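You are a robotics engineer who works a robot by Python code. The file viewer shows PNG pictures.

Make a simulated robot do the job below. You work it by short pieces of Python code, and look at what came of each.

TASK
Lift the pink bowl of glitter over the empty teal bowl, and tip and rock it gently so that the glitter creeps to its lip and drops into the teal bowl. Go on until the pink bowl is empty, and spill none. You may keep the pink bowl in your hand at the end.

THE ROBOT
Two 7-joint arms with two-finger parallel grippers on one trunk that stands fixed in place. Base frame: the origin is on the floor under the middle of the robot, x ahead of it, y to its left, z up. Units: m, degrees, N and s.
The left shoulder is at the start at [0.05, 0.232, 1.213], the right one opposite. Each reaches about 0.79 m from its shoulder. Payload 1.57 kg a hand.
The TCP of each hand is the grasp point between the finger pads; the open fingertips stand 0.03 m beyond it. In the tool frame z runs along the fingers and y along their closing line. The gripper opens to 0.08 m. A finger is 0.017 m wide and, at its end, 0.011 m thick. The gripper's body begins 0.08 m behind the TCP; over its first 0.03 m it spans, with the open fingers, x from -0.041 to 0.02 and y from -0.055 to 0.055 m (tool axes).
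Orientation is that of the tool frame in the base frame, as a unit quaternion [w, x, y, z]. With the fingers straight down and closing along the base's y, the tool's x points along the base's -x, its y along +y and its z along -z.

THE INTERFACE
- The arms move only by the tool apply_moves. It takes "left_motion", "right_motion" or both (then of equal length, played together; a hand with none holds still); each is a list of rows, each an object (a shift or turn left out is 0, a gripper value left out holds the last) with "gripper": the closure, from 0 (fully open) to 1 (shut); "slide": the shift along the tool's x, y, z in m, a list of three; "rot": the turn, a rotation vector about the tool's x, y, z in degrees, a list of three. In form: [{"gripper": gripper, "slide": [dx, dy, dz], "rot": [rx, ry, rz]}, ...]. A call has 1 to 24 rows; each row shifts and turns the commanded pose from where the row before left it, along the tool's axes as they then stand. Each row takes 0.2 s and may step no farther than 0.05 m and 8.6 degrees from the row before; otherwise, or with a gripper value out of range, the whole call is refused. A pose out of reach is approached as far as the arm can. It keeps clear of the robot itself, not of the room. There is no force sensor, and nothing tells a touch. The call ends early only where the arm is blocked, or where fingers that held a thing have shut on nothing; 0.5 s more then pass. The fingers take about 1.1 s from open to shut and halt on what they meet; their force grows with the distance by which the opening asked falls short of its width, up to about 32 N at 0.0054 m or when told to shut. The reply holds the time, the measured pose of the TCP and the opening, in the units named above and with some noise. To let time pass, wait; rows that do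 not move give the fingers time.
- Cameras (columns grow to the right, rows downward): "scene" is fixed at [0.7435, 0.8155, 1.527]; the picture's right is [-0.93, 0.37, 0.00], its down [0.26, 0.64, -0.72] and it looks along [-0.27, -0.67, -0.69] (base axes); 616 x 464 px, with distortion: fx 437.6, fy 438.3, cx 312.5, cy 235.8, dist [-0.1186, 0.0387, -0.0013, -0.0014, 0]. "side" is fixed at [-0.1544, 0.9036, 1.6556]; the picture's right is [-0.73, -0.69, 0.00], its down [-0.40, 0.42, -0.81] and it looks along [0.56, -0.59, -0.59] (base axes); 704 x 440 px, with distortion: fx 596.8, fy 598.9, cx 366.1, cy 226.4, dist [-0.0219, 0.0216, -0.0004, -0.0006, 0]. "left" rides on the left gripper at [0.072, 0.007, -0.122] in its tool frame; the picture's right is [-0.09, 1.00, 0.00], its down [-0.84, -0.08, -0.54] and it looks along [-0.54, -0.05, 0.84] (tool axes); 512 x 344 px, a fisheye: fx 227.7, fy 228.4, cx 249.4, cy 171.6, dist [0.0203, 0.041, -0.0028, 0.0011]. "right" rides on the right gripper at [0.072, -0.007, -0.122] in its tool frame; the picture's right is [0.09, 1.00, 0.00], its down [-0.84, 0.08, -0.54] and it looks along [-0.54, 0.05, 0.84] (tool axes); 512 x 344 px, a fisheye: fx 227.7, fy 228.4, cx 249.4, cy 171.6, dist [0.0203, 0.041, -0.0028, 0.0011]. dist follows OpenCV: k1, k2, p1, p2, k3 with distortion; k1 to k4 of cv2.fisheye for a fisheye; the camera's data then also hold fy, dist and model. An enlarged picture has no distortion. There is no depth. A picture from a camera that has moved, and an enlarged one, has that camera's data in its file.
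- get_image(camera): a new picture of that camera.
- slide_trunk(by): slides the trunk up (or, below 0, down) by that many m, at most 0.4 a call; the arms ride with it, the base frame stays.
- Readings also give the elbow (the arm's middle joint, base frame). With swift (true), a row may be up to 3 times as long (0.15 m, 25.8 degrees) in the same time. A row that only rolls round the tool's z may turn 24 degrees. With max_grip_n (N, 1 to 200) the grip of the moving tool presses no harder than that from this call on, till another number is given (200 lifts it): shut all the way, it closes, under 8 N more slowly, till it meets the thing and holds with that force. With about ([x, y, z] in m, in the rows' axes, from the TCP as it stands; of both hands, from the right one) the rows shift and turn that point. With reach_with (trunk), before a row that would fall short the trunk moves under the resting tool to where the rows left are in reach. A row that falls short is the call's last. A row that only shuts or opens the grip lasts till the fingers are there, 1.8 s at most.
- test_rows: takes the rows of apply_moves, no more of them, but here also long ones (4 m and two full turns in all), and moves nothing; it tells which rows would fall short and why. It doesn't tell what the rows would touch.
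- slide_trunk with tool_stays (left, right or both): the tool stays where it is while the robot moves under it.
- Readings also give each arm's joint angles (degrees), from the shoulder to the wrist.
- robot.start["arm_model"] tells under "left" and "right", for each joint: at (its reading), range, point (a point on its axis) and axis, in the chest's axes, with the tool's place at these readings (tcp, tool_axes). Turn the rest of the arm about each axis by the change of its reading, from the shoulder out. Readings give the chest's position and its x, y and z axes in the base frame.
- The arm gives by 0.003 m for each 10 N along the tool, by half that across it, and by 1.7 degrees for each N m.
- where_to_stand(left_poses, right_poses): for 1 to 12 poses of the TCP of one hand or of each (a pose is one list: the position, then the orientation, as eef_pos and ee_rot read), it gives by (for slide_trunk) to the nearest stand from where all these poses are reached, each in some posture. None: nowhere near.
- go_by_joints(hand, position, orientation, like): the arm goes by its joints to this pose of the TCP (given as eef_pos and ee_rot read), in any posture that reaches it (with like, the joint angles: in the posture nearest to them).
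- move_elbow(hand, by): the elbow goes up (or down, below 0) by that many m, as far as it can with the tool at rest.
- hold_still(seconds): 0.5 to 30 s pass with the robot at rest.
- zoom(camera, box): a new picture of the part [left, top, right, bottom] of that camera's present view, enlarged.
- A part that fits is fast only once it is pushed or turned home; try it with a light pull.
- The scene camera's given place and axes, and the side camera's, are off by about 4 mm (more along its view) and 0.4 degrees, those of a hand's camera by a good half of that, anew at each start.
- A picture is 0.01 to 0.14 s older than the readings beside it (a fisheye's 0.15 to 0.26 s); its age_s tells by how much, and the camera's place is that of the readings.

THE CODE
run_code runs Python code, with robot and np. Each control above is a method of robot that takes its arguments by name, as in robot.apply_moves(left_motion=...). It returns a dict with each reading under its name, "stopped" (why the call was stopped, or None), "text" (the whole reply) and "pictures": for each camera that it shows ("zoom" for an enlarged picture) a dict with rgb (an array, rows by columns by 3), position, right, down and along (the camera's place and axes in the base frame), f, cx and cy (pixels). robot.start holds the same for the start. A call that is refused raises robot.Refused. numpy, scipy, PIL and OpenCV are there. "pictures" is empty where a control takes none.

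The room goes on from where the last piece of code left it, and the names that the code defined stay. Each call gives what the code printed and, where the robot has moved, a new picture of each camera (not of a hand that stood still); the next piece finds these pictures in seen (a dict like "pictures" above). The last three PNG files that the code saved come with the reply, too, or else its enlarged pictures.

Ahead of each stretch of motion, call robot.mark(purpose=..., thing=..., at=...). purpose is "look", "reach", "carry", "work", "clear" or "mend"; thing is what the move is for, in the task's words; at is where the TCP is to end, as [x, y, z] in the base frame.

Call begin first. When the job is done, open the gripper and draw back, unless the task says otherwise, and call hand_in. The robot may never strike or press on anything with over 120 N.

Request:
begin()

```text
The code runs in /workdir/runs/start0.
t: 0.0
left_eef_pos: [0.4172, 0.3857, 1.097]
left_ee_rot: [0.0, 0.0, 1.0, -0.001]
left_grip_width: 0.0802
left_joint angles: [-32.6, 120.5, 31.9, 98.2, 114.6, -82.3, 23.1]
left_elbow: [0.1502, 0.479, 1.3358]
right_eef_pos: [0.4464, -0.0171, 1.0903]
right_ee_rot: [0.0, 0.001, 1.0, -0.001]
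right_grip_width: 0.0799
right_joint angles: [101.6, 12.8, -88.7, 83.1, -79.2, 95.1, -109.0]
right_elbow: [0.3338, -0.2773, 1.2716]
trunk travel left (down, up): [-0.381, 0.062]
chest position: [0.0004, 0.0004, 1.2127]
chest axes: [[1.0, 0.0, 0.0], [0.0, 1.0, 0.0], [0.0, 0.0, 1.0]]
at 0 s; pictures: scene, right, left, side
```

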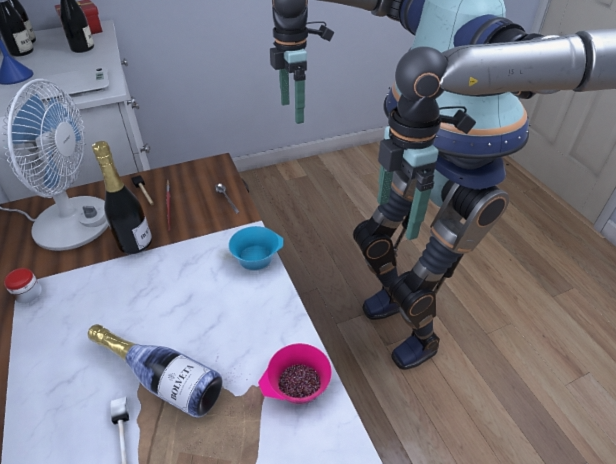

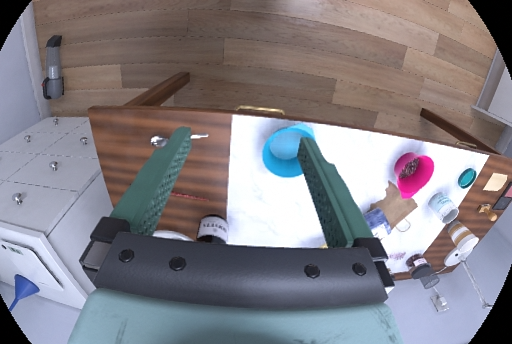

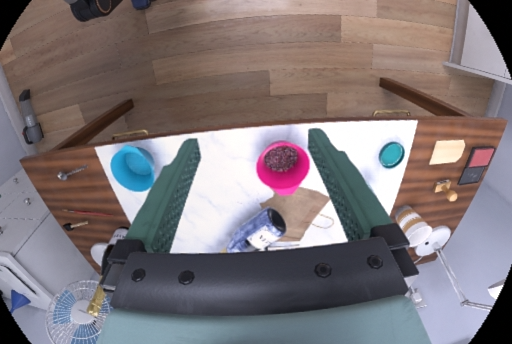

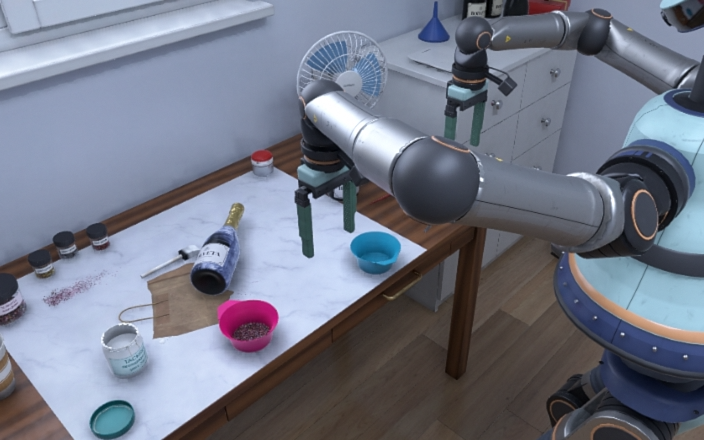

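```python
print(robot.start.keys())
print(robot.start["arm_model"])
from PIL import Image
Z={}
for name,cam,box in [('sp','scene',[245,325,355,420]),('st','scene',[210,210,300,285]),('dp','side',[200,285,295,365]),('dt','side',[335,215,415,285])]:
    r=robot.zoom(camera=cam,box=box)
    Z[name]=r['pictures']['zoom']
    print({k:(v if k!='rgb' else v.shape) for k,v in Z[name].items()})
for n in ['sp','dp','st']: Image.fromarray(Z[n]['rgb']).save(n+'.png')
```

```text
dict_keys(['stopped', 'text', 't', 'left_eef_pos', 'left_ee_rot', 'left_grip_width', 'left_joint angles', 'left_elbow', 'right_eef_pos', 'right_ee_rot', 'right_grip_width', 'right_joint angles', 'right_elbow', 'trunk travel left (down, up)', 'chest position', 'chest axes', 'pictures', 'arm_model'])
{'left': {'at': [-32.6, 120.53, 31.88, 98.23, 114.63, -82.25, 23.11], 'range': [[-66.0, 170.0], [-23.0, 147.0], [-147.0, 147.0], [2.0, 144.0], [-164.0, 164.0], [-115.0, 115.0], [-172.0, 172.0]], 'point': [[0.05, 0.1677, 0.0], [0.05, 0.2321, 0.0], [0.0742, 0.3082, 0.0378], [0.1498, 0.4804, 0.1245], [0.2411, 0.4612, 0.1205], [0.4177, 0.3859, 0.0944], [0.4177, 0.3859, 0.0394]], 'axis': [[0.0, -1.0, 0.0], [0.8424, 0.0, -0.5388], [-0.2737, -0.8614, -0.4279], [0.0508, 0.4314, -0.9007], [-0.9114, 0.3888, 0.1348], [-0.3923, -0.9198, 0.0001], [0.0, 0.0001, 1.0]], 'slides': [False, False, False, False, False, False, False], 'tcp': [0.4177, 0.3859, -0.1156], 'tool_axes': [[-1.0, -0.0002, 0.0], [-0.0002, 1.0, -0.0001], [0.0, -0.0001, -1.0]]}, 'right': {'at': [101.64, 12.76, -88.71, 83.1, -79.16, 95.12, -109.05], 'range': [[-66.0, 170.0], [-23.0, 147.0], [-147.0, 147.0], [2.0, 144.0], [-164.0, 164.0], [-115.0, 115.0], [-172.0, 172.0]], 'point': [[0.05, -0.1677, 0.0], [0.05, -0.2321, 0.0], [0.1344, -0.2516, 0.0174], [0.3356,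 -0.2776, 0.0593], [0.3836, -0.1985, 0.0712], [0.4466, -0.016, 0.0886], [0.4466, -0.016, 0.0336]], 'axis': [[0.0, -1.0, 0.0], [0.2018, 0.0, -0.9794], [0.9552, -0.2208, 0.1968], [-0.2066, -0.0219, 0.9782], [0.3249, 0.9415, 0.0897], [-0.9453, 0.3262, 0.0], [0.0002, 0.0005, -1.0]], 'slides': [False, False, False, False, False, False, False], 'tcp': [0.4466, -0.0159, -0.1214], 'tool_axes': [[-1.0, -0.0002, -0.0002], [-0.0002, 1.0, 0.0005], [0.0002, 0.0005, -1.0]]}}
{'position': array([0.7435, 0.8155, 1.527 ]), 'right': array([-0.9272,  0.3746,  0.    ]), 'down': array([ 0.2584,  0.6396, -0.724 ]), 'along': array([-0.2712, -0.6713, -0.6898]), 'f': 2043.5, 'cx': 367.2, 'cy': -418.6, 'age_s': 0.095, 'rgb': (462, 616, 3)}
{'position': array([0.7435, 0.8155, 1.527 ]), 'right': array([-0.9272,  0.3746,  0.    ]), 'down': array([ 0.2584,  0.6396, -0.724 ]), 'along': array([-0.2712, -0.6713, -0.6898]), 'f': 2680.6, 'cx': 662.6, 'cy': 158.6, 'age_s': 0.095, 'rgb': (462, 616, 3)}
{'position': array([-0.1544,  0.9036,  1.6556]), 'right': array([-0.7254, -0.6884,  0.    ]), 'down': array([-0.4032,  0.4249, -0.8105]), 'along': array([ 0.5579, -0.5879, -0.5858]), 'f': 3294.3, 'cx': 1007.8, 'cy': -322.7, 'age_s': 0.109, 'rgb': (442, 704, 3)}
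{'position': array([-0.1544,  0.9036,  1.6556]), 'right': array([-0.7254, -0.6884,  0.    ]), 'down': array([-0.4032,  0.4249, -0.8105]), 'along': array([ 0.5579, -0.5879, -0.5858]), 'f': 3775.1, 'cx': 295.4, 'cy': 71.8, 'age_s': 0.109, 'rgb': (442, 704, 3)}
at 0 s; pictures: sp.png, dp.png, st.png
```

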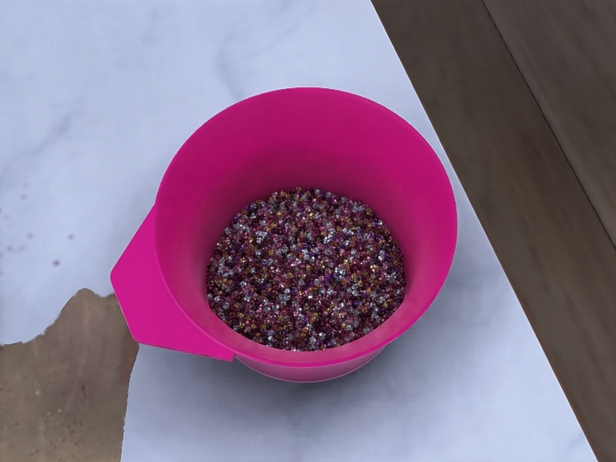

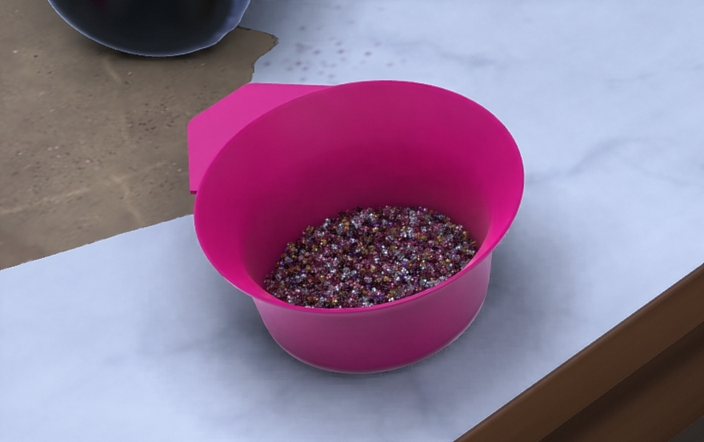

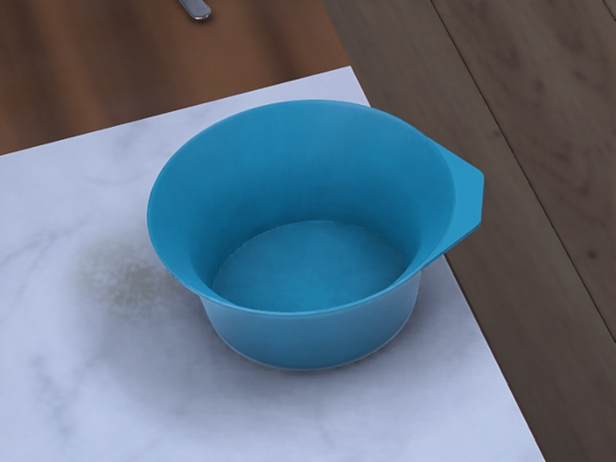

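```python
for name,cam,box in [('lp','left',[245,130,325,205]),('lt','left',[95,135,175,200]),('rt','right',[250,115,330,190]),('rp','right',[380,140,450,205])]:
    r=robot.zoom(camera=cam,box=box)
    Z[name]=r['pictures']['zoom']
    print({k:(v if k!='rgb' else v.shape) for k,v in Z[name].items()})
for n in ['lp','dt','lt']: Image.fromarray(Z[n]['rgb']).save(n+'.png')
```

```text
{'position': array([0.3452, 0.3933, 1.2173]), 'right': array([ 9.140e-02,  9.958e-01, -6.000e-04]), 'down': array([ 0.8362, -0.0764,  0.543 ]), 'along': array([ 0.5407, -0.0502, -0.8398]), 'f': 1393.9, 'cx': 27.2, 'cy': 282.4, 'age_s': 0.221, 'rgb': (512, 512, 3)}
{'position': array([0.3452, 0.3933, 1.2173]), 'right': array([ 9.140e-02,  9.958e-01, -6.000e-04]), 'down': array([ 0.8362, -0.0764,  0.543 ]), 'along': array([ 0.5407, -0.0502, -0.8398]), 'f': 1122.9, 'cx': 891.5, 'cy': 279.6, 'age_s': 0.221, 'rgb': (512, 512, 3)}
{'position': array([ 0.3754, -0.0242,  1.2127]), 'right': array([-9.270e-02,  9.957e-01,  6.000e-04]), 'down': array([0.8366, 0.0775, 0.5424]), 'along': array([ 0.5399,  0.0508, -0.8402]), 'f': 1372.1, 'cx': -3.8, 'cy': 378.6, 'age_s': 0.243, 'rgb': (512, 512, 3)}
{'position': array([ 0.3754, -0.0242,  1.2127]), 'right': array([-9.270e-02,  9.957e-01,  6.000e-04]), 'down': array([0.8366, 0.0775, 0.5424]), 'along': array([ 0.5399,  0.0508, -0.8402]), 'f': 1000.6, 'cx': -638.0, 'cy': 250.7, 'age_s': 0.243, 'rgb': (512, 512, 3)}
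at 0 s; pictures: lp.png, dt.png, lt.png
```

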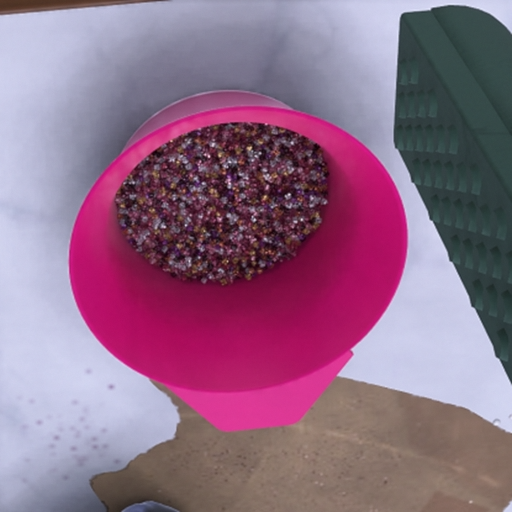

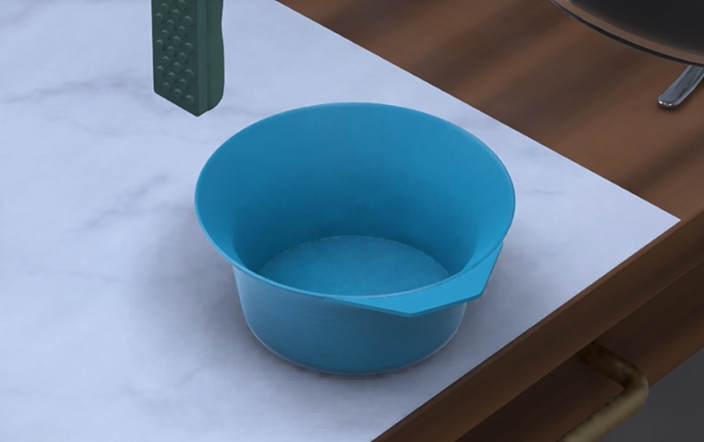

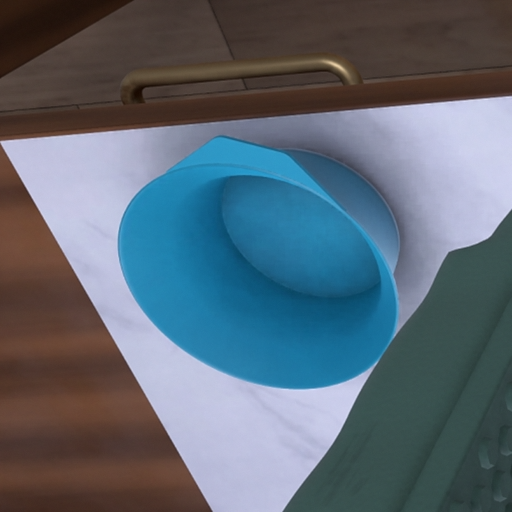

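```python
import cv2
from scipy.optimize import least_squares
from scipy.spatial.transform import Rotation as Rot
def proj(c,P):
    P=np.atleast_2d(P)-c['position']
    z=P@c['along']
    return np.stack([c['cx']+c['f']*(P@c['right'])/z, c['cy']+c['f']*(P@c['down'])/z],1)
def ray(c,uv):
    uv=np.atleast_2d(np.array(uv,float))
    d=c['along'][None]+((uv[:,0]-c['cx'])/c['f'])[:,None]*c['right']+((uv[:,1]-c['cy'])/c['f'])[:,None]*c['down']
    return d/np.linalg.norm(d,axis=1)[:,None]
def onz(c,uv,z):
    d=ray(c,uv); return c['position']+d*((z-c['position'][2])/d[:,2])[:,None]
def tri(obs):
    A=np.zeros((3,3));b=np.zeros(3)
    for c,uv in obs:
        d=ray(c,uv)[0];M=np.eye(3)-np.outer(d,d);A+=M;b+=M@c['position']
    p=np.linalg.solve(A,b)
    return p,[np.round(np.linalg.norm(np.cross(p-c['position'],ray(c,uv)[0])),4) for c,uv in obs]
def contour(n,col):
    rgb=Z[n]['rgb'];h=cv2.cvtColor(rgb,cv2.COLOR_RGB2HSV)
    if col=='p': m=(h[...,0]>150)&(h[...,0]<175)&(h[...,1]>130)&(h[...,2]>70)
    else: m=(h[...,0]>92)&(h[...,0]<108)&(h[...,1]>130)&(h[...,2]>80)
    cs,_=cv2.findContours(m.astype(np.uint8),cv2.RETR_EXTERNAL,cv2.CHAIN_APPROX_NONE)
    return max(cs,key=cv2.contourArea)[:,0,:].astype(float)
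rimpts={}
c=contour('sp','p'); rimpts['sp']=c[(c[:,1]<200)|((c[:,0]>400)&(c[:,1]<330))]
rimpts['sp']=np.vstack([rimpts['sp'][::8],[[305,367.5],[260,362],[350,362]]])
c=contour('dp','p'); rimpts['dp']=c[((c[:,0]>350)&(c[:,1]<235))|((c[:,0]<245)&(c[:,1]>200)&(c[:,1]<290))][::8]
c=contour('lp','p'); rimpts['lp']=c[((c[:,0]>310)&(c[:,1]<340))|((c[:,0]<150)&(c[:,1]>165)&(c[:,1]<375))][::8]
c=contour('st','t'); rimpts['st']=c[((c[:,0]<420)&(c[:,1]<140))|((c[:,0]<190)&(c[:,1]<285))][::8]
rimpts['st']=np.vstack([rimpts['st'],[[287,315]]])
c=contour('dt','t'); rimpts['dt']=c[((c[:,1]<235))|((c[:,0]<225)&(c[:,1]<260))][::8]
c=contour('lt','t'); rimpts['lt']=c[((c[:,0]<150))|((c[:,1]>290)&(c[:,0]<365))][::8]
def fitrim(ns,x0):
    def res(x):
        out=[]
        for n in ns:
            P=onz(Z[n],rimpts[n],x[2]); out.append(np.hypot(P[:,0]-x[0],P[:,1]-x[1])-x[3])
        return np.concatenate(out)
    s=least_squares(res,x0); return s.x.round(4),np.std(s.fun).round(5)
print(fitrim(['sp','dp','lp'],[.55,.45,.8,.06]))
print(fitrim(['st','dt','lt'],[.55,.05,.8,.06]))
print(fitrim(['sp','dp'],[.55,.45,.8,.06]))
print(fitrim(['st','dt'],[.55,.05,.8,.06]))
for n in ['rt','rp']: Image.fromarray(Z[n]['rgb']).save(n+'.png')
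```

```text
(array([0.6128, 0.4394, 0.8027, 0.0591]), np.float64(0.00384))
(array([0.5936, 0.0813, 0.7958, 0.0597]), np.float64(0.00364))
(array([0.6151, 0.4342, 0.7967, 0.0595]), np.float64(0.00294))
(array([0.5942, 0.0789, 0.7946, 0.0606]), np.float64(0.00327))
at 0 s; pictures: rt.png, rp.png
```

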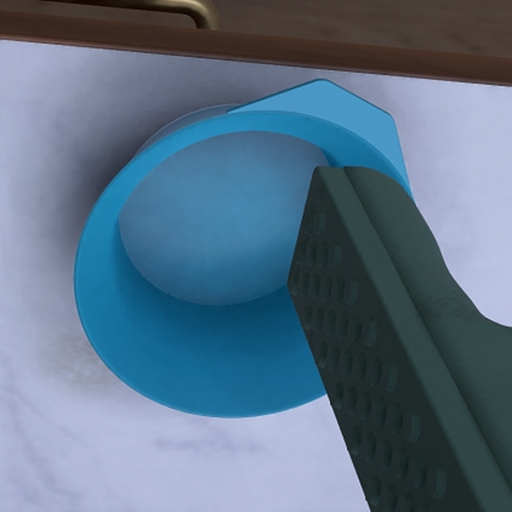

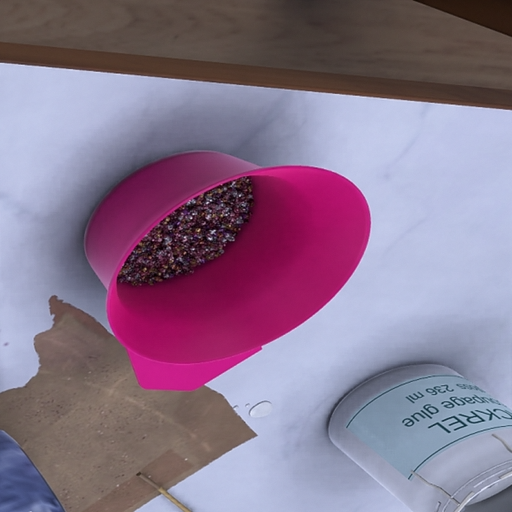

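```python
c=contour('rp','p'); rimpts['rp']=c[((c[:,0]>275)&(c[:,1]<335))][::8]
rimpts['rp']=np.vstack([rimpts['rp'],[[107,305],[113,332]]])
c=contour('rt','t'); rimpts['rt']=c[((c[:,0]<115))|((c[:,1]>350)&(c[:,0]<300))][::8]
camof={'sp':0,'st':0,'dp':1,'dt':1,'lp':2,'lt':2,'rp':3,'rt':3}
pts={'A':dict(sp=(111,275),dp=(249,84),lp=(222,431),rp=(142,388)),
'B':dict(sp=(135,341),dp=(188,122),lp=(297,423),rp=(192,391)),
'C':dict(sp=(232,360),dp=(190,191),lp=(353,352),rp=(262,346)),
'D':dict(st=(484,174),dt=(481,295),lt=(220,136),rt=(323,79)),
'E':dict(st=(481,222),dt=(411,314),lt=(288,152),rt=(391,113)),
'M':dict(st=(350,66),dt=(680,220),lt=(0,141))}
def adj(c,d):
    R=Rot.from_rotvec(d[3:]).as_matrix(); o=dict(c); o['position']=c['position']+d[:3]
    for k in ['right','down','along']: o[k]=R@c[k]
    return o
P0={k:tri([(Z[n],uv) for n,uv in v.items()]) for k,v in pts.items()}
print(P0)
def res(x,show=False):
    D=x[:24].reshape(4,6); pk=x[24:28]; tl=x[28:32]; PP=x[32:].reshape(-1,3)
    C={n:adj(Z[n],D[camof[n]]) for n in camof}
    out=[]
    for n in camof:
        b=pk if n[1]=='p' else tl
        P=onz(C[n],rimpts[n],b[2]); e=np.hypot(P[:,0]-b[0],P[:,1]-b[1])-b[3]
        if show: print(n,e.std().round(5),e.mean().round(5))
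        out.append(e/0.0004*np.sqrt(8/len(e)))
    for p,(k,v) in zip(PP,pts.items()):
        for n,uv in v.items():
            e=proj(C[n],p)[0]-uv
            if show: print(k,n,e.round(1))
            out.append(e/2)
    sig=np.array([[.004]*3+[.007]*3]*2+[[.0025]*3+[.005]*3]*2)
    out.append((D/sig).ravel())
    return np.concatenate(out)
x0=np.concatenate([np.zeros(24),[.613,.439,.8,.06],[.594,.08,.8,.06],np.ravel([P0[k][0] for k in pts])])
s=least_squares(res,x0,x_scale=0.003,loss='soft_l1');res(s.x,True)
Dc=s.x[:24].reshape(4,6);pk=s.x[24:28];tl=s.x[28:32];PP=dict(zip(pts,s.x[32:].reshape(-1,3)))
print(Dc.round(4),pk,tl,PP)
C={n:adj(Z[n],Dc[camof[n]]) for n in camof}
```

```text
{'A': (array([0.69045622, 0.43138048, 0.79887619]), [np.float64(0.0053), np.float64(0.0014), np.float64(0.0053), np.float64(0.002)]), 'B': (array([0.68969578, 0.4597241 , 0.79883013]), [np.float64(0.0053), np.float64(0.0012), np.float64(0.0058), np.float64(0.0022)]), 'C': (array([0.65816514, 0.4802305 , 0.79860965]), [np.float64(0.0056), np.float64(0.0012), np.float64(0.0055), np.float64(0.0021)]), 'D': (array([0.52283088, 0.09315431, 0.79557093]), [np.float64(0.006), np.float64(0.0007), np.float64(0.0042), np.float64(0.0016)]), 'E': (array([0.53281743, 0.11814879, 0.79548658]), [np.float64(0.0062), np.float64(0.0009), np.float64(0.0045), np.float64(0.0022)]), 'M': (array([ 0.53984828, -0.04923412,  0.74015719]), [np.float64(0.0052), np.float64(0.0016), np.float64(0.0039)])}
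sp 0.00015 0.0
st 0.00019 -3e-05
dp 0.00012 -1e-05
dt 0.00015 -0.0
lp 0.0001 1e-05
lt 0.00015 3e-05
rp 0.00013 1e-05
rt 0.00014 -0.0
A sp [-1.  0.]
A dp [-0.2 -0.7]
A lp [-0.1 -1.1]
A rp [ 0.7 -0.6]
B sp [-0.7 -0.2]
B dp [-0.6  0.1]
B lp [-0.7 -0.1]
B rp [ 0.9 -1. ]
C sp [ 0.  -0.1]
C dp [0.7 0.9]
C lp [0.2 0.3]
C rp [-0.1  1.3]
D st [-0.8  0.1]
D dt [-1.9  0.2]
D lt [-1.8 -0.3]
D rt [ 0.3 -0.8]
E st [-0.6  0.7]
E dt [1.3 1.5]
E lt [-1.8  0.1]
E rt [1.  1.6]
M st [-0.1 -0.3]
M dt [0.1 0. ]
M lt [ 0.3 -0.1]
[[ 0.0008  0.0032  0.0008  0.0025  0.0042 -0.0068]
 [-0.0008 -0.0005 -0.0012 -0.0015 -0.     -0.0006]
 [ 0.0003 -0.0041 -0.0003 -0.0007  0.0012 -0.0019]
 [-0.0004  0.0016  0.0005  0.0012  0.0015  0.0037]] [0.61012795 0.43790613 0.79999408 0.05910196] [0.58930329 0.08476362 0.79965499 0.0590236 ] {'A': array([0.68676159, 0.43134752, 0.80013914]), 'B': array([0.68614343, 0.45964031, 0.799918  ]), 'C': array([0.65501572, 0.48016731, 0.79963684]), 'D': array([0.51857889, 0.09551185, 0.79902361]), 'E': array([0.52851031, 0.12019077, 0.79873379]), 'M': array([ 0.53346412, -0.04268627,  0.74677428])}
at 0 s; pictures: none, as the robot has not moved
```

```python
def closest(c,uv,b,zs=np.arange(.744,.802,.004)):
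    P=np.array([onz(c,uv,z)[0] for z in zs]); return np.hypot(P[:,0]-b[0],P[:,1]-b[1])
np.set_printoptions(linewidth=200,precision=4,suppress=True)
zs=np.arange(.744,.802,.004);print(zs)
for n,b,uvs in [('dp',pk,[(252,298),(259,315),(267,332),(280,347),(350,373),(430,358),(470,327),(485,300),(490,275),(492,255)]),
 ('dt',tl,[(233,267),(238,295),(245,322),(260,344),(350,375),(440,348),(460,326),(467,305)]),
 ('st',tl,[(200,297),(208,316),(219,336),(300,370),(400,330),(415,305),(421,273)]),
 ('rp',pk,[(84,243),(92,268),(105,287),(130,175),(195,151),(225,154),(255,165)])]:
    print(n)
    for uv in uvs: print(uv,closest(C[n],uv,b))
print('inner floor')
for n,uv in [('st',(318,220)),('dt',(350,236)),('rt',(215,304)),('rt',(119,215)),('lt',(300,293))]: print(n,closest(C[n],uv,tl))
print('glitter edge')
for n,uv in [('sp',(305,189)),('dp',(400,206)),('lp',(220,285)),('sp',(406,272)),('sp',(207,280))]: print(n,closest(C[n],uv,pk))
# overlay
ims=[]
for n,b in [('dt',tl),('dp',pk),('st',tl)]:
    im=cv2.resize(Z[n]['rgb'],None,fx=2,fy=2,interpolation=cv2.INTER_CUBIC)
    im=cv2.convertScaleAbs(im,alpha=1.3)
    Image.fromarray(im).save('o'+n+'.png')
```

```text
[0.744 0.748 0.752 0.756 0.76  0.764 0.768 0.772 0.776 0.78  0.784 0.788 0.792 0.796 0.8  ]
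dp
(252, 298) [0.0468 0.0457 0.0449 0.0444 0.0443 0.0446 0.0452 0.0461 0.0474 0.049  0.0508 0.0529 0.0552 0.0576 0.0603]
(259, 315) [0.0433 0.043  0.043  0.0434 0.0442 0.0453 0.0467 0.0483 0.0503 0.0524 0.0548 0.0573 0.06   0.0629 0.0658]
(267, 332) [0.0415 0.042  0.0429 0.0442 0.0457 0.0475 0.0496 0.0519 0.0543 0.0569 0.0597 0.0626 0.0656 0.0687 0.0718]
(280, 347) [0.0399 0.0413 0.043  0.045  0.0473 0.0497 0.0523 0.0551 0.058  0.061  0.0641 0.0672 0.0705 0.0738 0.0771]
(350, 373) [0.0367 0.0403 0.0438 0.0474 0.0511 0.0547 0.0584 0.0621 0.0658 0.0695 0.0732 0.0769 0.0806 0.0843 0.0881]
(430, 358) [0.0379 0.0413 0.0448 0.0484 0.052  0.0556 0.0592 0.0628 0.0665 0.0702 0.0739 0.0776 0.0813 0.085  0.0887]
(470, 327) [0.0393 0.0416 0.0441 0.0467 0.0495 0.0525 0.0555 0.0587 0.0619 0.0652 0.0686 0.0719 0.0754 0.0789 0.0824]
(485, 300) [0.0406 0.0417 0.043  0.0447 0.0467 0.0489 0.0512 0.0538 0.0565 0.0594 0.0623 0.0654 0.0685 0.0717 0.075 ]
(490, 275) [0.0427 0.0426 0.0428 0.0434 0.0444 0.0456 0.0472 0.049  0.0511 0.0534 0.0558 0.0585 0.0612 0.0641 0.0671]
(492, 255) [0.0463 0.0453 0.0446 0.0443 0.0443 0.0447 0.0454 0.0465 0.0479 0.0495 0.0514 0.0536 0.0559 0.0585 0.0612]
dt
(233, 267) [0.0537 0.0512 0.049  0.0473 0.0461 0.0454 0.0452 0.0456 0.0465 0.0479 0.0498 0.0521 0.0548 0.0577 0.0609]
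(238, 295) [0.045  0.044  0.0435 0.0435 0.0441 0.0453 0.0469 0.049  0.0514 0.0542 0.0573 0.0606 0.0641 0.0678 0.0716]
(245, 322) [0.0411 0.0419 0.0433 0.0451 0.0473 0.0499 0.0529 0.056  0.0595 0.0631 0.0668 0.0707 0.0747 0.0788 0.083 ]
(260, 344) [0.0394 0.0418 0.0445 0.0476 0.0509 0.0545 0.0582 0.0621 0.0661 0.0702 0.0743 0.0786 0.0829 0.0872 0.0916]
(350, 375) [0.0359 0.0406 0.0453 0.05   0.0547 0.0594 0.0641 0.0688 0.0735 0.0782 0.0829 0.0876 0.0923 0.097  0.1017]
(440, 348) [0.0382 0.0407 0.0436 0.0469 0.0503 0.054  0.0578 0.0618 0.0659 0.07   0.0743 0.0786 0.0829 0.0873 0.0918]
(460, 326) [0.041  0.0418 0.0432 0.0451 0.0474 0.0501 0.053  0.0563 0.0597 0.0633 0.0671 0.071  0.0751 0.0792 0.0833]
(467, 305) [0.0437 0.0431 0.0431 0.0436 0.0446 0.0462 0.0482 0.0506 0.0533 0.0563 0.0596 0.0631 0.0667 0.0706 0.0745]
st
(200, 297) [0.0458 0.0448 0.0442 0.0439 0.0439 0.0443 0.045  0.046  0.0473 0.0489 0.0508 0.0528 0.0551 0.0575 0.0601]
(208, 316) [0.042  0.042  0.0424 0.043  0.044  0.0453 0.0469 0.0488 0.0508 0.0531 0.0555 0.0581 0.0608 0.0636 0.0665]
(219, 336) [0.0402 0.0413 0.0427 0.0444 0.0463 0.0485 0.0508 0.0533 0.0559 0.0587 0.0616 0.0645 0.0676 0.0707 0.0739]
(300, 370) [0.0366 0.0402 0.0437 0.0473 0.0509 0.0545 0.0581 0.0617 0.0653 0.0689 0.0725 0.0762 0.0798 0.0834 0.087 ]
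(400, 330) [0.0388 0.0409 0.0431 0.0456 0.0482 0.051  0.0538 0.0568 0.0599 0.063  0.0662 0.0694 0.0727 0.076  0.0794]
(415, 305) [0.0408 0.0416 0.0427 0.0442 0.0458 0.0478 0.0499 0.0522 0.0547 0.0574 0.0601 0.063  0.066  0.069  0.0721]
(421, 273) [0.0451 0.0443 0.0438 0.0437 0.044  0.0445 0.0454 0.0466 0.0481 0.0499 0.0519 0.054  0.0564 0.0589 0.0616]
rp
(84, 243) [0.0385 0.0405 0.0427 0.0453 0.0481 0.0511 0.0543 0.0576 0.061  0.0646 0.0682 0.0719 0.0756 0.0794 0.0832]
(92, 268) [0.0422 0.042  0.0423 0.0431 0.0443 0.0459 0.0478 0.0501 0.0527 0.0554 0.0584 0.0616 0.0649 0.0683 0.0719]
(105, 287) [0.0497 0.0479 0.0464 0.0454 0.0448 0.0447 0.045  0.0458 0.0471 0.0487 0.0507 0.053  0.0556 0.0584 0.0615]
(130, 175) [0.0352 0.0392 0.0433 0.0474 0.0514 0.0555 0.0596 0.0637 0.0678 0.0719 0.076  0.0801 0.0842 0.0883 0.0924]
(195, 151) [0.0383 0.0402 0.0426 0.0452 0.048  0.0511 0.0543 0.0576 0.0611 0.0646 0.0683 0.072  0.0757 0.0795 0.0834]
(225, 154) [0.0411 0.0413 0.0421 0.0432 0.0448 0.0467 0.049  0.0515 0.0542 0.0572 0.0603 0.0636 0.0671 0.0706 0.0742]
(255, 165) [0.0483 0.0466 0.0454 0.0445 0.0441 0.0442 0.0447 0.0457 0.0472 0.049  0.0511 0.0536 0.0563 0.0592 0.0623]
inner floor
st [0.0464 0.0424 0.0384 0.0344 0.0304 0.0264 0.0224 0.0185 0.0147 0.0111 0.0078 0.0058 0.0062 0.0088 0.0122]
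dt [0.0473 0.0422 0.0372 0.0321 0.027  0.022  0.0169 0.0119 0.0069 0.0022 0.0037 0.0086 0.0136 0.0187 0.0237]
rt [0.0435 0.0413 0.039  0.0367 0.0345 0.0323 0.0301 0.028  0.0259 0.0238 0.0218 0.0199 0.0182 0.0166 0.0152]
rt [0.0393 0.0395 0.0398 0.0402 0.0407 0.0413 0.0419 0.0427 0.0435 0.0444 0.0454 0.0464 0.0475 0.0487 0.0499]
lt [0.0464 0.043  0.0396 0.0362 0.0329 0.0297 0.0267 0.0238 0.0211 0.0187 0.0169 0.0157 0.0153 0.0157 0.017 ]
glitter edge
sp [0.0454 0.0431 0.0408 0.0385 0.0362 0.0339 0.0316 0.0293 0.0271 0.0248 0.0225 0.0202 0.0179 0.0156 0.0133]
dp [0.0488 0.0449 0.0409 0.0371 0.0332 0.0295 0.0259 0.0225 0.0193 0.0166 0.0146 0.0136 0.0138 0.0152 0.0174]
lp [0.0475 0.0448 0.0422 0.0396 0.037  0.0344 0.0318 0.0292 0.0266 0.0241 0.0215 0.0191 0.0167 0.0143 0.0122]
sp [0.0414 0.0409 0.0406 0.0404 0.0402 0.0402 0.0403 0.0405 0.0408 0.0412 0.0417 0.0424 0.0431 0.0439 0.0447]
sp [0.041  0.0405 0.0402 0.0399 0.0398 0.0397 0.0398 0.04   0.0403 0.0407 0.0412 0.0418 0.0425 0.0433 0.0441]
at 0 s; pictures: odt.png, odp.png, ost.png
```

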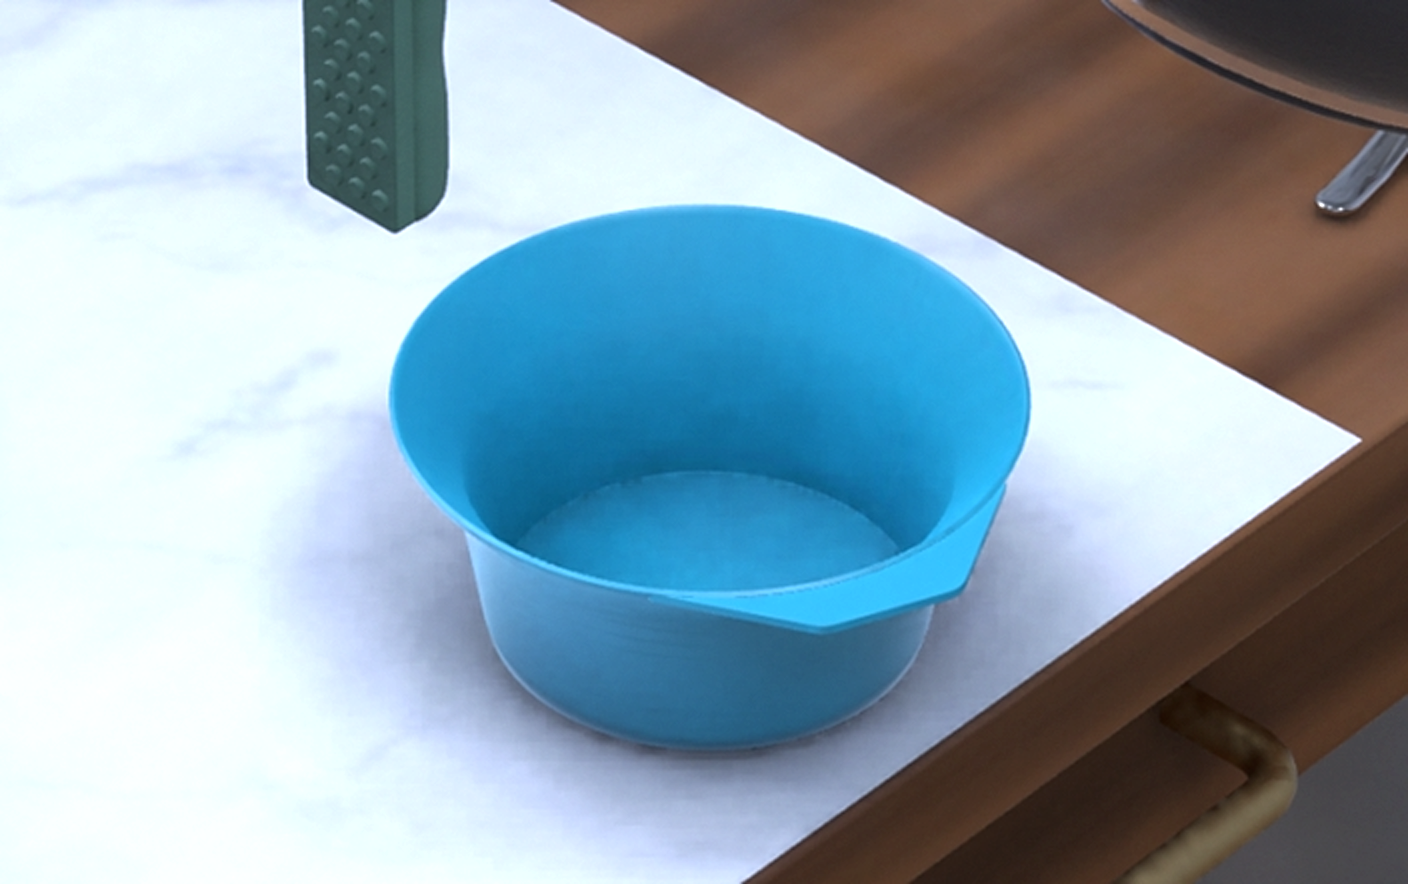

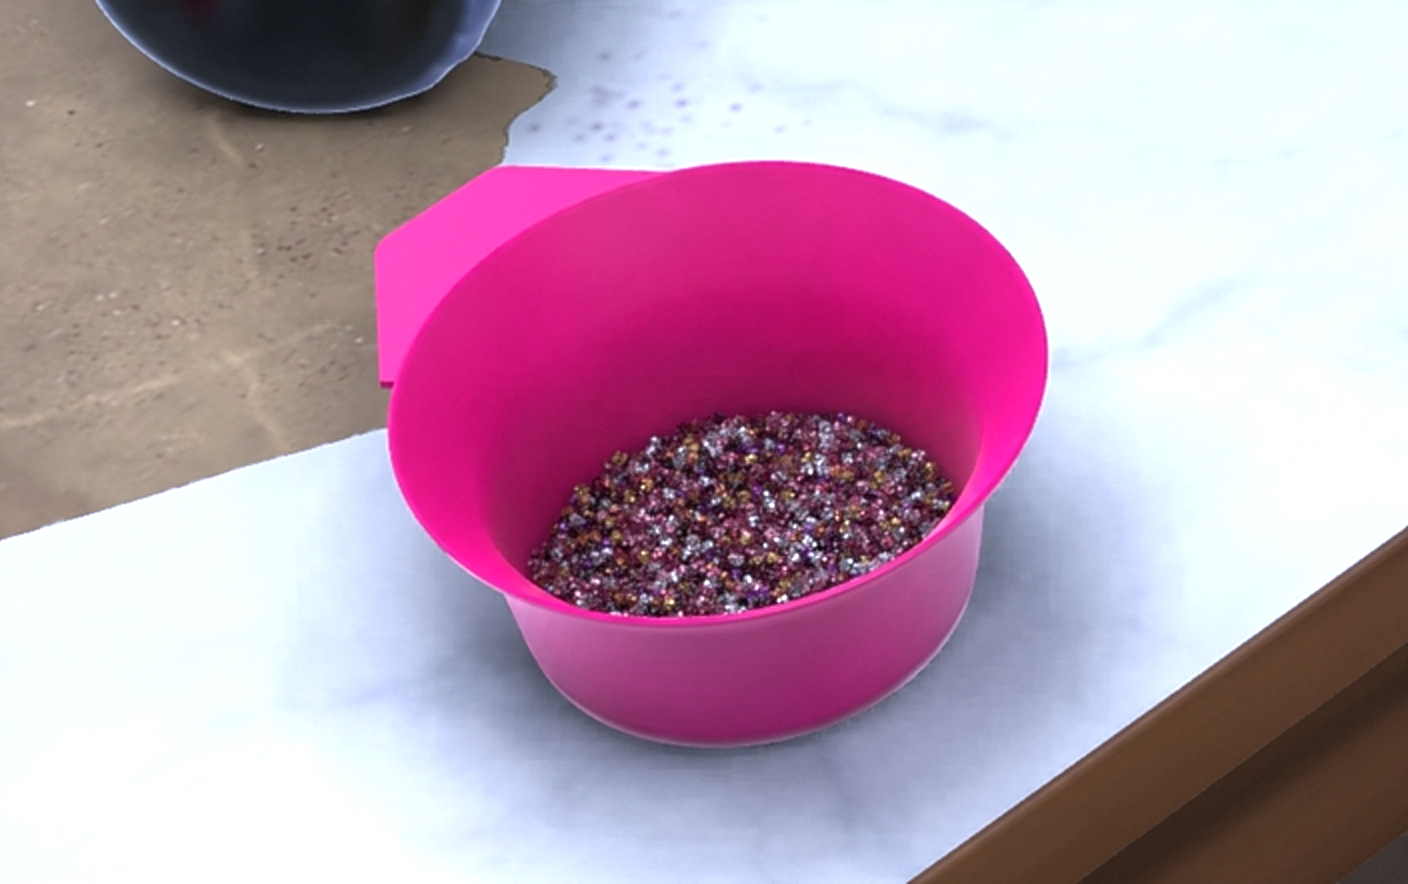

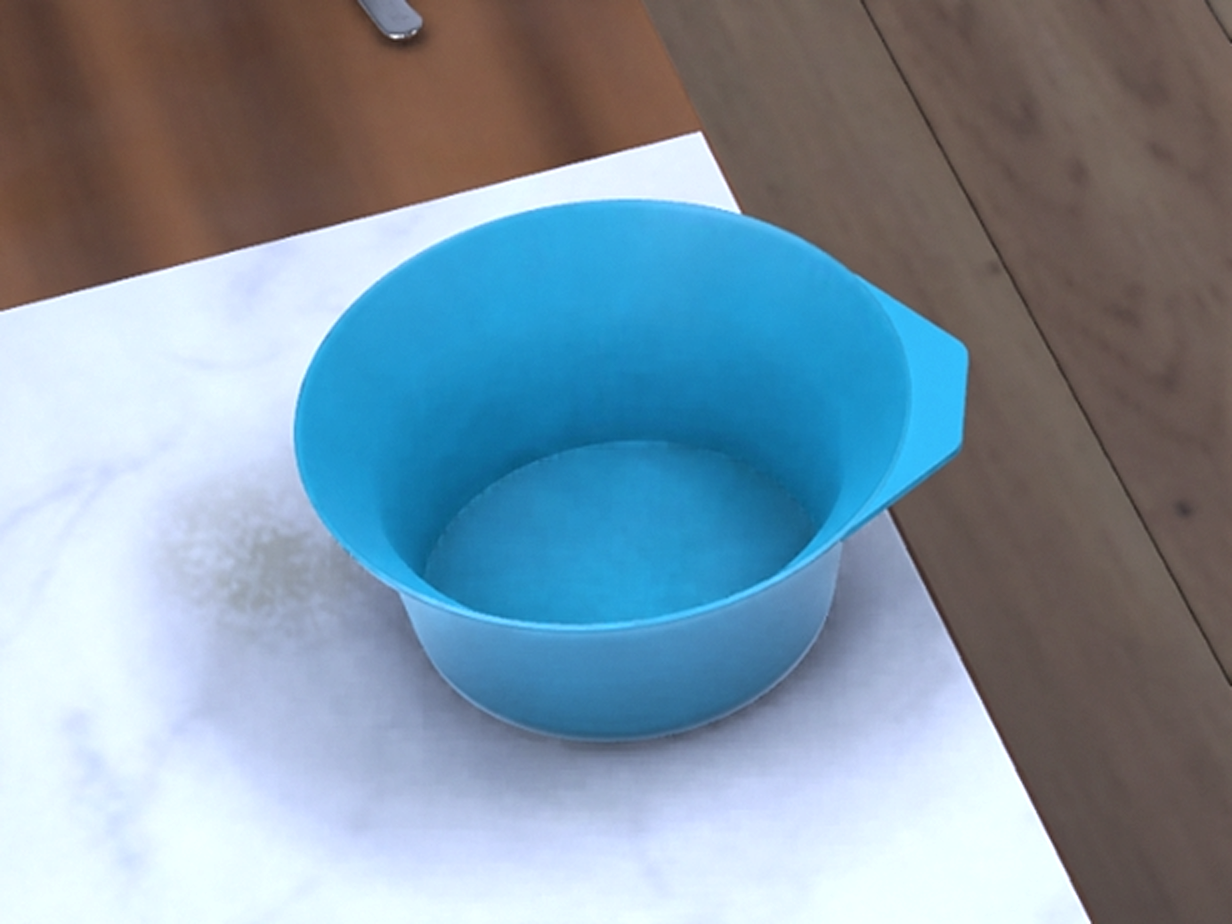

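```python
from scipy.spatial.transform import Slerp
def q2R(q): return Rot.from_quat([q[1],q[2],q[3],q[0]])
def R2q(R): q=R.as_quat(); return [float(q[3]),float(q[0]),float(q[1]),float(q[2])]
def az(a): a=np.radians(a); return np.array([np.cos(a),np.sin(a),0])
UP=np.array([0,0,1.])
def rows(p,R,poses,grip=None):
    out=[]
    for i,(p2,R2) in enumerate(poses):
        r=dict(slide=R.inv().apply(p2-p).tolist(),rot=np.degrees((R.inv()*R2).as_rotvec()).tolist())
        if grip is not None: r['gripper']=float(grip[i] if np.ndim(grip) else grip)
        out.append(r);p,R=p2,R2
    return out
PC=np.array([pk[0],pk[1],pk[2]]);TC=np.array(tl[:3])
def grasp(ga,lean=26):
    e=az(ga);l=np.radians(lean)
    z=-e*np.sin(l)-UP*np.cos(l); x=az(ga+90); y=np.cross(z,x)
    nin=-e*np.cos(l)+UP*np.sin(l)
    p=PC+e*0.059-UP*0.001+nin*0.0022
    return p,Rot.from_matrix(np.stack([x,y,z],1))
def pour(g,la,pa,th,lip):
    # la: lip azimuth on the table, pa: pouring azimuth, th: tilt
    Rb=Rot.from_rotvec(np.radians(th)*az(pa+90))*Rot.from_euler('z',pa-la,degrees=True)
    return lip+Rb.apply(g[0]-(PC+az(la)*0.059)),Rb*g[1]
S=robot.start
pL,RL=np.array(S['left_eef_pos']),q2R(S['left_ee_rot'])
pR,RR=np.array(S['right_eef_pos']),q2R(S['right_ee_rot'])
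for ga,la,pa in [(210,90,90),(210,90,105),(200,90,100),(210,90,120)]:
    g=grasp(ga)
    ps=[(g[0]-g[1].apply([0,0,.07]),g[1]),g,(g[0]+UP*.08,g[1])]
    for th,dl,h in [(0,.05,.075),(30,.02,.05),(60,-.01,.025),(90,-.018,.008),(110,-.018,.008),(125,-.015,.008),(140,-.015,.008)]:
        ps.append(pour(g,la,pa,th,TC+az(pa)*dl+UP*h))
    r=robot.test_rows(left_motion=rows(pL,RL,ps))
    print(ga,la,pa,r['text'])
    print([ (p-R.apply([0,0,.21])).round(3) for p,R in ps[3:]])
```

```text
210 90 90 left hand would fall short: row 1, 2, 3, 4, 5, 6, 7, 8, 9, 10 (row 1: joint 1, 7 at its end (1 is at the shoulder); short by 0.016 m and 7.0 degrees; the last pose is in reach with the trunk moved by -0.15 m; with reach_with the robot looks for a place from which the rows are in reach)
[array([0.46 , 0.001, 1.063]), array([0.46 , 0.083, 1.08 ]), array([0.46 , 0.171, 1.035]), array([0.46 , 0.255, 0.941]), array([0.46 , 0.29 , 0.869]), array([0.46 , 0.301, 0.809]), array([0.46 , 0.293, 0.749])]
210 90 105 left hand would fall short: row 1, 2, 3, 4, 5, 6, 7, 8, 9, 10 (row 1: joint 1, 7 at its end (1 is at the shoulder); short by 0.016 m and 7.0 degrees; the last pose is in reach with the trunk moved by -0.1 m; with reach_with the robot looks for a place from which the rows are in reach)
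[array([ 0.486, -0.029,  1.063]), array([0.465, 0.05 , 1.08 ]), array([0.442, 0.135, 1.035]), array([0.42 , 0.216, 0.941]), array([0.412, 0.249, 0.869]), array([0.409, 0.26 , 0.809]), array([0.411, 0.253, 0.749])]
200 90 100 left hand would fall short: row 1, 2, 3, 4, 5, 6, 7, 8, 9, 10 (row 1: joint 1, 2, 7 at its end (1 is at the shoulder); short by 0.003 m and 1.0 degrees; the last pose is in reach with the trunk moved by -0.1 m; with reach_with the robot looks for a place from which the rows are in reach)
[array([0.462, 0.001, 1.063]), array([0.448, 0.079, 1.068]), array([0.434, 0.157, 1.014]), array([0.422, 0.229, 0.918]), array([0.417, 0.254, 0.846]), array([0.416, 0.26 , 0.79 ]), array([0.418, 0.248, 0.734])]
210 90 120 left hand would fall short: row 1, 2, 3, 4, 5, 6, 7, 8, 9, 10 (row 1: joint 1, 7 at its end (1 is at the shoulder); short by 0.016 m and 7.0 degrees; another posture of the arm reaches the last pose; with reach_with the robot looks for a place from which the rows are in reach)
[array([ 0.519, -0.052,  1.063]), array([0.478, 0.019, 1.08 ]), array([0.434, 0.095, 1.035]), array([0.392, 0.168, 0.941]), array([0.375, 0.198, 0.869]), array([0.369, 0.207, 0.809]), array([0.373, 0.201, 0.749])]
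at 0 s; pictures: scene, side
```

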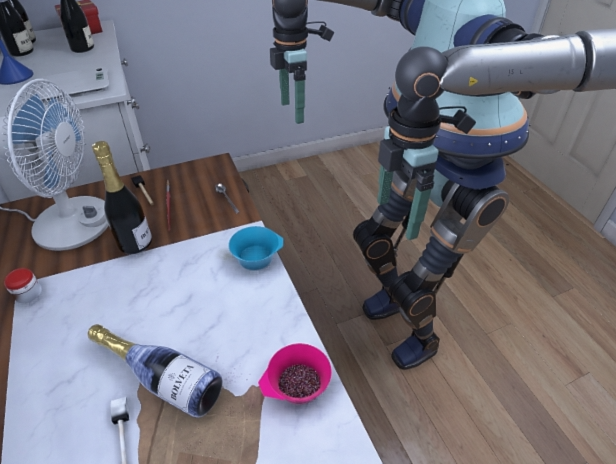

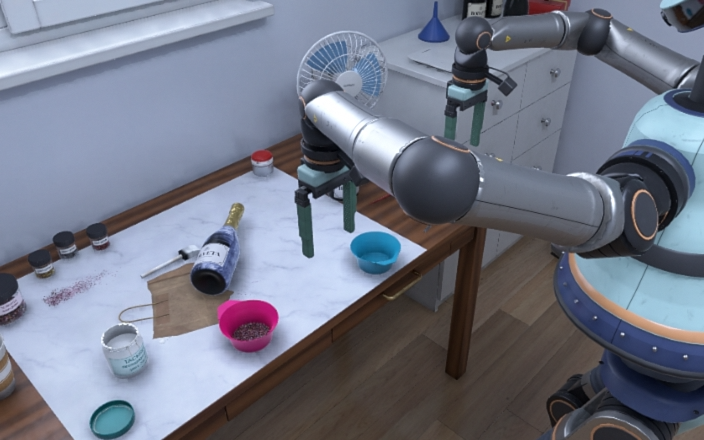

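```python
AM=S['arm_model']
def fk(q,hand='left',chest=np.array([0,0,1.2127])):
    m=AM[hand];R=np.eye(3);t=np.zeros(3);pts=[]
    for i in range(7):
        a=np.array(m['axis'][i]);a=a/np.linalg.norm(a);p=np.array(m['point'][i])
        pts.append(R@p+t+chest)
        Ri=Rot.from_rotvec(a*np.radians(q[i]-m['at'][i])).as_matrix()
        t=R@(p-Ri@p)+t;R=R@Ri
    return R@np.array(m['tcp'])+t+chest,Rot.from_matrix(R@np.array(m['tool_axes']).T),np.array(pts)
def ik(p,R,q0,dz=0,hand='left',wide=False):
    rg=np.array(AM[hand]['range'],float);ch=np.array([0,0,1.2127+dz])
    if wide: rg[6]=[-400,400];rg[4]=[-400,400]
    def f(q):
        a,b,_=fk(q,hand,ch)
        return np.concatenate([(a-p)*1000,np.degrees((b*R.inv()).as_rotvec())*3,(q-q0)*0.02])
    s=least_squares(f,np.clip(q0,rg[:,0]+.1,rg[:,1]-.1),bounds=(rg[:,0],rg[:,1]),max_nfev=40)
    return s.x,np.linalg.norm(s.fun[:6])
def interp(a,b,n,ease=False):
    sl=Slerp([0,1],Rot.concatenate([a[1],b[1]]));out=[]
    for i in range(1,n+1):
        u=i/n
        if ease: u=0.5-0.5*np.cos(np.pi*u)
        out.append((a[0]+(b[0]-a[0])*u,sl(min(u,1))))
    return out
FL=Rot.from_euler('z',180,degrees=True)
def mk(ga,la,pa,flip):
    g=grasp(ga)
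    if flip: g=(g[0],g[1]*FL)
    ps=[(g[0]-g[1].apply([0,0,.07]),g[1]),g,(g[0]+UP*.08,g[1])]
    for th,dl,h in [(0,.05,.075),(30,.02,.05),(60,-.01,.025),(90,-.018,.008),(110,-.018,.008),(125,-.015,.008),(140,-.015,.008)]:
        ps.append(pour(g,la,pa,th,TC+az(pa)*dl+UP*h))
    return ps
for cfg in [(210,90,105,1),(210,90,105,0),(230,100,105,1),(195,85,110,0)]:
    ps=mk(*cfg);print(cfg,robot.test_rows(left_motion=rows(pL,RL,ps))['text'])
    q=np.array(S['left_joint angles']);cur=(pL,RL)
    for P in ps:
        for W in interp(cur,P,3): q,e=ik(*W,q,dz=-0.05,wide=True)
        cur=P;print(q.round(0),round(e,1),'elbow',fk(q,chest=np.array([0,0,1.1627]))[2][3].round(2),'cam',(P[0]+P[1].apply([.072,0,-.122])).round(3))
```

```text
(210, 90, 105, 1) left hand would fall short: row 1, 2, 3, 4, 5, 6, 7, 8, 9, 10 (row 1: joint 1, 2 at its end (1 is at the shoulder); short by 0.014 m and 3.0 degrees; the last pose is in reach with the trunk moved by -0.1 m; with reach_with the robot looks for a place from which the rows are in reach)
[-66. 135.  29.  91.  76. -40.  -6.] 0.0 elbow [0.25 0.44 1.23] cam [0.452 0.43  0.973]
[-66. 147.   9.  86.  82. -16.   1.] 35.8 elbow [0.29 0.39 1.25] cam [0.478 0.445 0.91 ]
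[-61. 146.  15.  83.  97. -29. -17.] 0.0 elbow [0.27 0.39 1.26] cam [0.478 0.445 0.99 ]
[-66. 147.  50. 109.  74. -41.  33.] 145.3 elbow [0.29 0.38 1.25] cam [0.463 0.049 0.984]
[-66. 147.  48. 107.  70. -26.  46.] 104.7 elbow [0.29 0.38 1.25] cam [0.454 0.08  0.971]
[-66. 147.  41. 107.  20.  -9. 105.] 76.3 elbow [0.29 0.38 1.25] cam [0.447 0.108 0.924]
[-66. 147.  28. 107. -67. -27. 199.] 74.5 elbow [0.29 0.38 1.25] cam [0.438 0.139 0.86 ]
[-66. 147.  19. 108. -74. -44. 212.] 96.1 elbow [0.29 0.39 1.25] cam [0.435 0.15  0.819]
[-66. 147.  14. 108. -75. -55. 218.] 123.2 elbow [0.29 0.39 1.25] cam [0.435 0.152 0.787]
[-66. 147.  10. 110. -74. -63. 224.] 157.8 elbow [0.29 0.39 1.25] cam [0.437 0.143 0.757]
(210, 90, 105, 0) left hand would fall short: row 1, 2, 3, 4, 5, 6, 7, 8, 9, 10 (row 1: joint 1, 7 at its end (1 is at the shoulder); short by 0.016 m and 7.0 degrees; the last pose is in reach with the trunk moved by -0.1 m; with reach_with the robot looks for a place from which the rows are in reach)
[-64. 138.  24.  91.  78. -37. 175.] 0.1 elbow [0.26 0.42 1.24] cam [0.524 0.305 0.973]
[-66. 147.   9.  86.  82. -16. 181.] 35.8 elbow [0.29 0.39 1.25] cam [0.55 0.32 0.91]
[-61. 146.  15.  83.  97. -29. 163.] 0.0 elbow [0.27 0.39 1.26] cam [0.55 0.32 0.99]
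[-66. 147.  50. 109.  74. -41. 213.] 145.3 elbow [0.29 0.38 1.25] cam [ 0.564 -0.053  0.984]
[-66. 147.  48. 107.  70. -26. 226.] 104.7 elbow [0.29 0.38 1.25] cam [ 0.552 -0.006  1.033]
[-66. 147.  41. 107.  20.  -9. 285.] 76.3 elbow [0.29 0.38 1.25] cam [0.533 0.066 1.032]
[-66. 147.  28. 107. -67. -27. 379.] 74.5 elbow [0.29 0.38 1.25] cam [0.508 0.158 0.984]
[-66. 147.  19. 108. -74. -44. 392.] 96.1 elbow [0.29 0.39 1.25] cam [0.494 0.21  0.936]
[-66. 147.  14. 108. -75. -55. 398.] 123.2 elbow [0.29 0.39 1.25] cam [0.486 0.239 0.889]
[-66. 147.  10. 111. -72. -63. 400.] 158.1 elbow [0.29 0.39 1.25] cam [0.482 0.254 0.837]
(230, 100, 105, 1) left hand would fall short: row 1, 2, 3, 4, 5, 6, 7, 8, 9, 10 (row 1: joint 1, 2 at its end (1 is at the shoulder); short by 0.051 m and 9.0 degrees; the last pose is in reach with the trunk moved by -0.1 m; with reach_with the robot looks for a place from which the rows are in reach)
[-66. 147.  25.  85.  87. -43.  13.] 9.6 elbow [0.29 0.39 1.25] cam [0.464 0.376 0.973]
[-66. 147.  14.  86.  84. -26.  16.] 54.6 elbow [0.29 0.39 1.25] cam [0.484 0.4   0.91 ]
[-66. 147.  25.  79.  94. -43.   3.] 7.9 elbow [0.29 0.39 1.25] cam [0.484 0.4   0.99 ]
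[-66. 147.  51. 108.  77. -42.  40.] 158.7 elbow [0.29 0.38 1.25] cam [0.469 0.027 0.984]
[-66. 147.  49. 106.  77. -27.  50.] 114.1 elbow [0.29 0.38 1.25] cam [0.46  0.061 0.982]
[-66. 147.  43. 105.  50.  -9.  85.] 77.3 elbow [0.29 0.38 1.25] cam [0.451 0.097 0.944]
[-66. 147.  29. 105. -73. -23. 213.] 65.7 elbow [0.29 0.38 1.25] cam [0.439 0.139 0.883]
[-66. 147.  20. 106. -79. -42. 224.] 85.2 elbow [0.29 0.39 1.25] cam [0.434 0.158 0.841]
[-66. 147.  14. 106. -79. -54. 230.] 112.5 elbow [0.29 0.39 1.25] cam [0.432 0.165 0.806]
[-66. 147.   9. 108. -77. -63. 235.] 148.2 elbow [0.29 0.39 1.25] cam [0.434 0.16  0.772]
(195, 85, 110, 0) left hand would fall short: row 2, 3, 4, 5, 6, 7, 8, 9, 10 (row 2: joint 1, 2, 7 at its end (1 is at the shoulder); short by 0.068 m and 0.0 degrees; the last pose is in reach with the trunk moved by -0.1 m; with reach_with the robot looks for a place from which the rows are in reach)
[-60. 132.  20.  92.  83. -28. 153.] 0.0 elbow [0.23 0.45 1.25] cam [0.492 0.332 0.973]
[-66. 147.   4.  84.  92.  -7. 158.] 28.2 elbow [0.28 0.39 1.25] cam [0.522 0.34  0.91 ]
[-59. 143.   9.  84. 111. -20. 134.] 0.0 elbow [0.26 0.41 1.27] cam [0.522 0.34  0.99 ]
[-66. 147.  50. 109.  72. -41. 209.] 138.4 elbow [0.29 0.38 1.25] cam [ 0.554 -0.05   0.984]
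[-66. 147.  47. 108.  62. -25. 229.] 102.8 elbow [0.29 0.38 1.25] cam [ 0.538 -0.006  1.027]
[-66. 147.  40. 109.   3. -13. 295.] 83.5 elbow [0.29 0.38 1.25] cam [0.514 0.06  1.022]
[-66. 147.  28. 110. -56. -30. 361.] 89.2 elbow [0.29 0.38 1.25] cam [0.484 0.144 0.972]
[-66. 147.  20. 111. -65. -46. 376.] 111.4 elbow [0.29 0.39 1.25] cam [0.467 0.19  0.925]
[-66. 147.  15. 112. -68. -56. 383.] 137.8 elbow [0.29 0.39 1.25] cam [0.457 0.217 0.879]
[-66. 147.  11. 113. -67. -63. 390.] 171.3 elbow [0.29 0.39 1.25] cam [0.453 0.228 0.829]
at 0 s; pictures: scene, side
```

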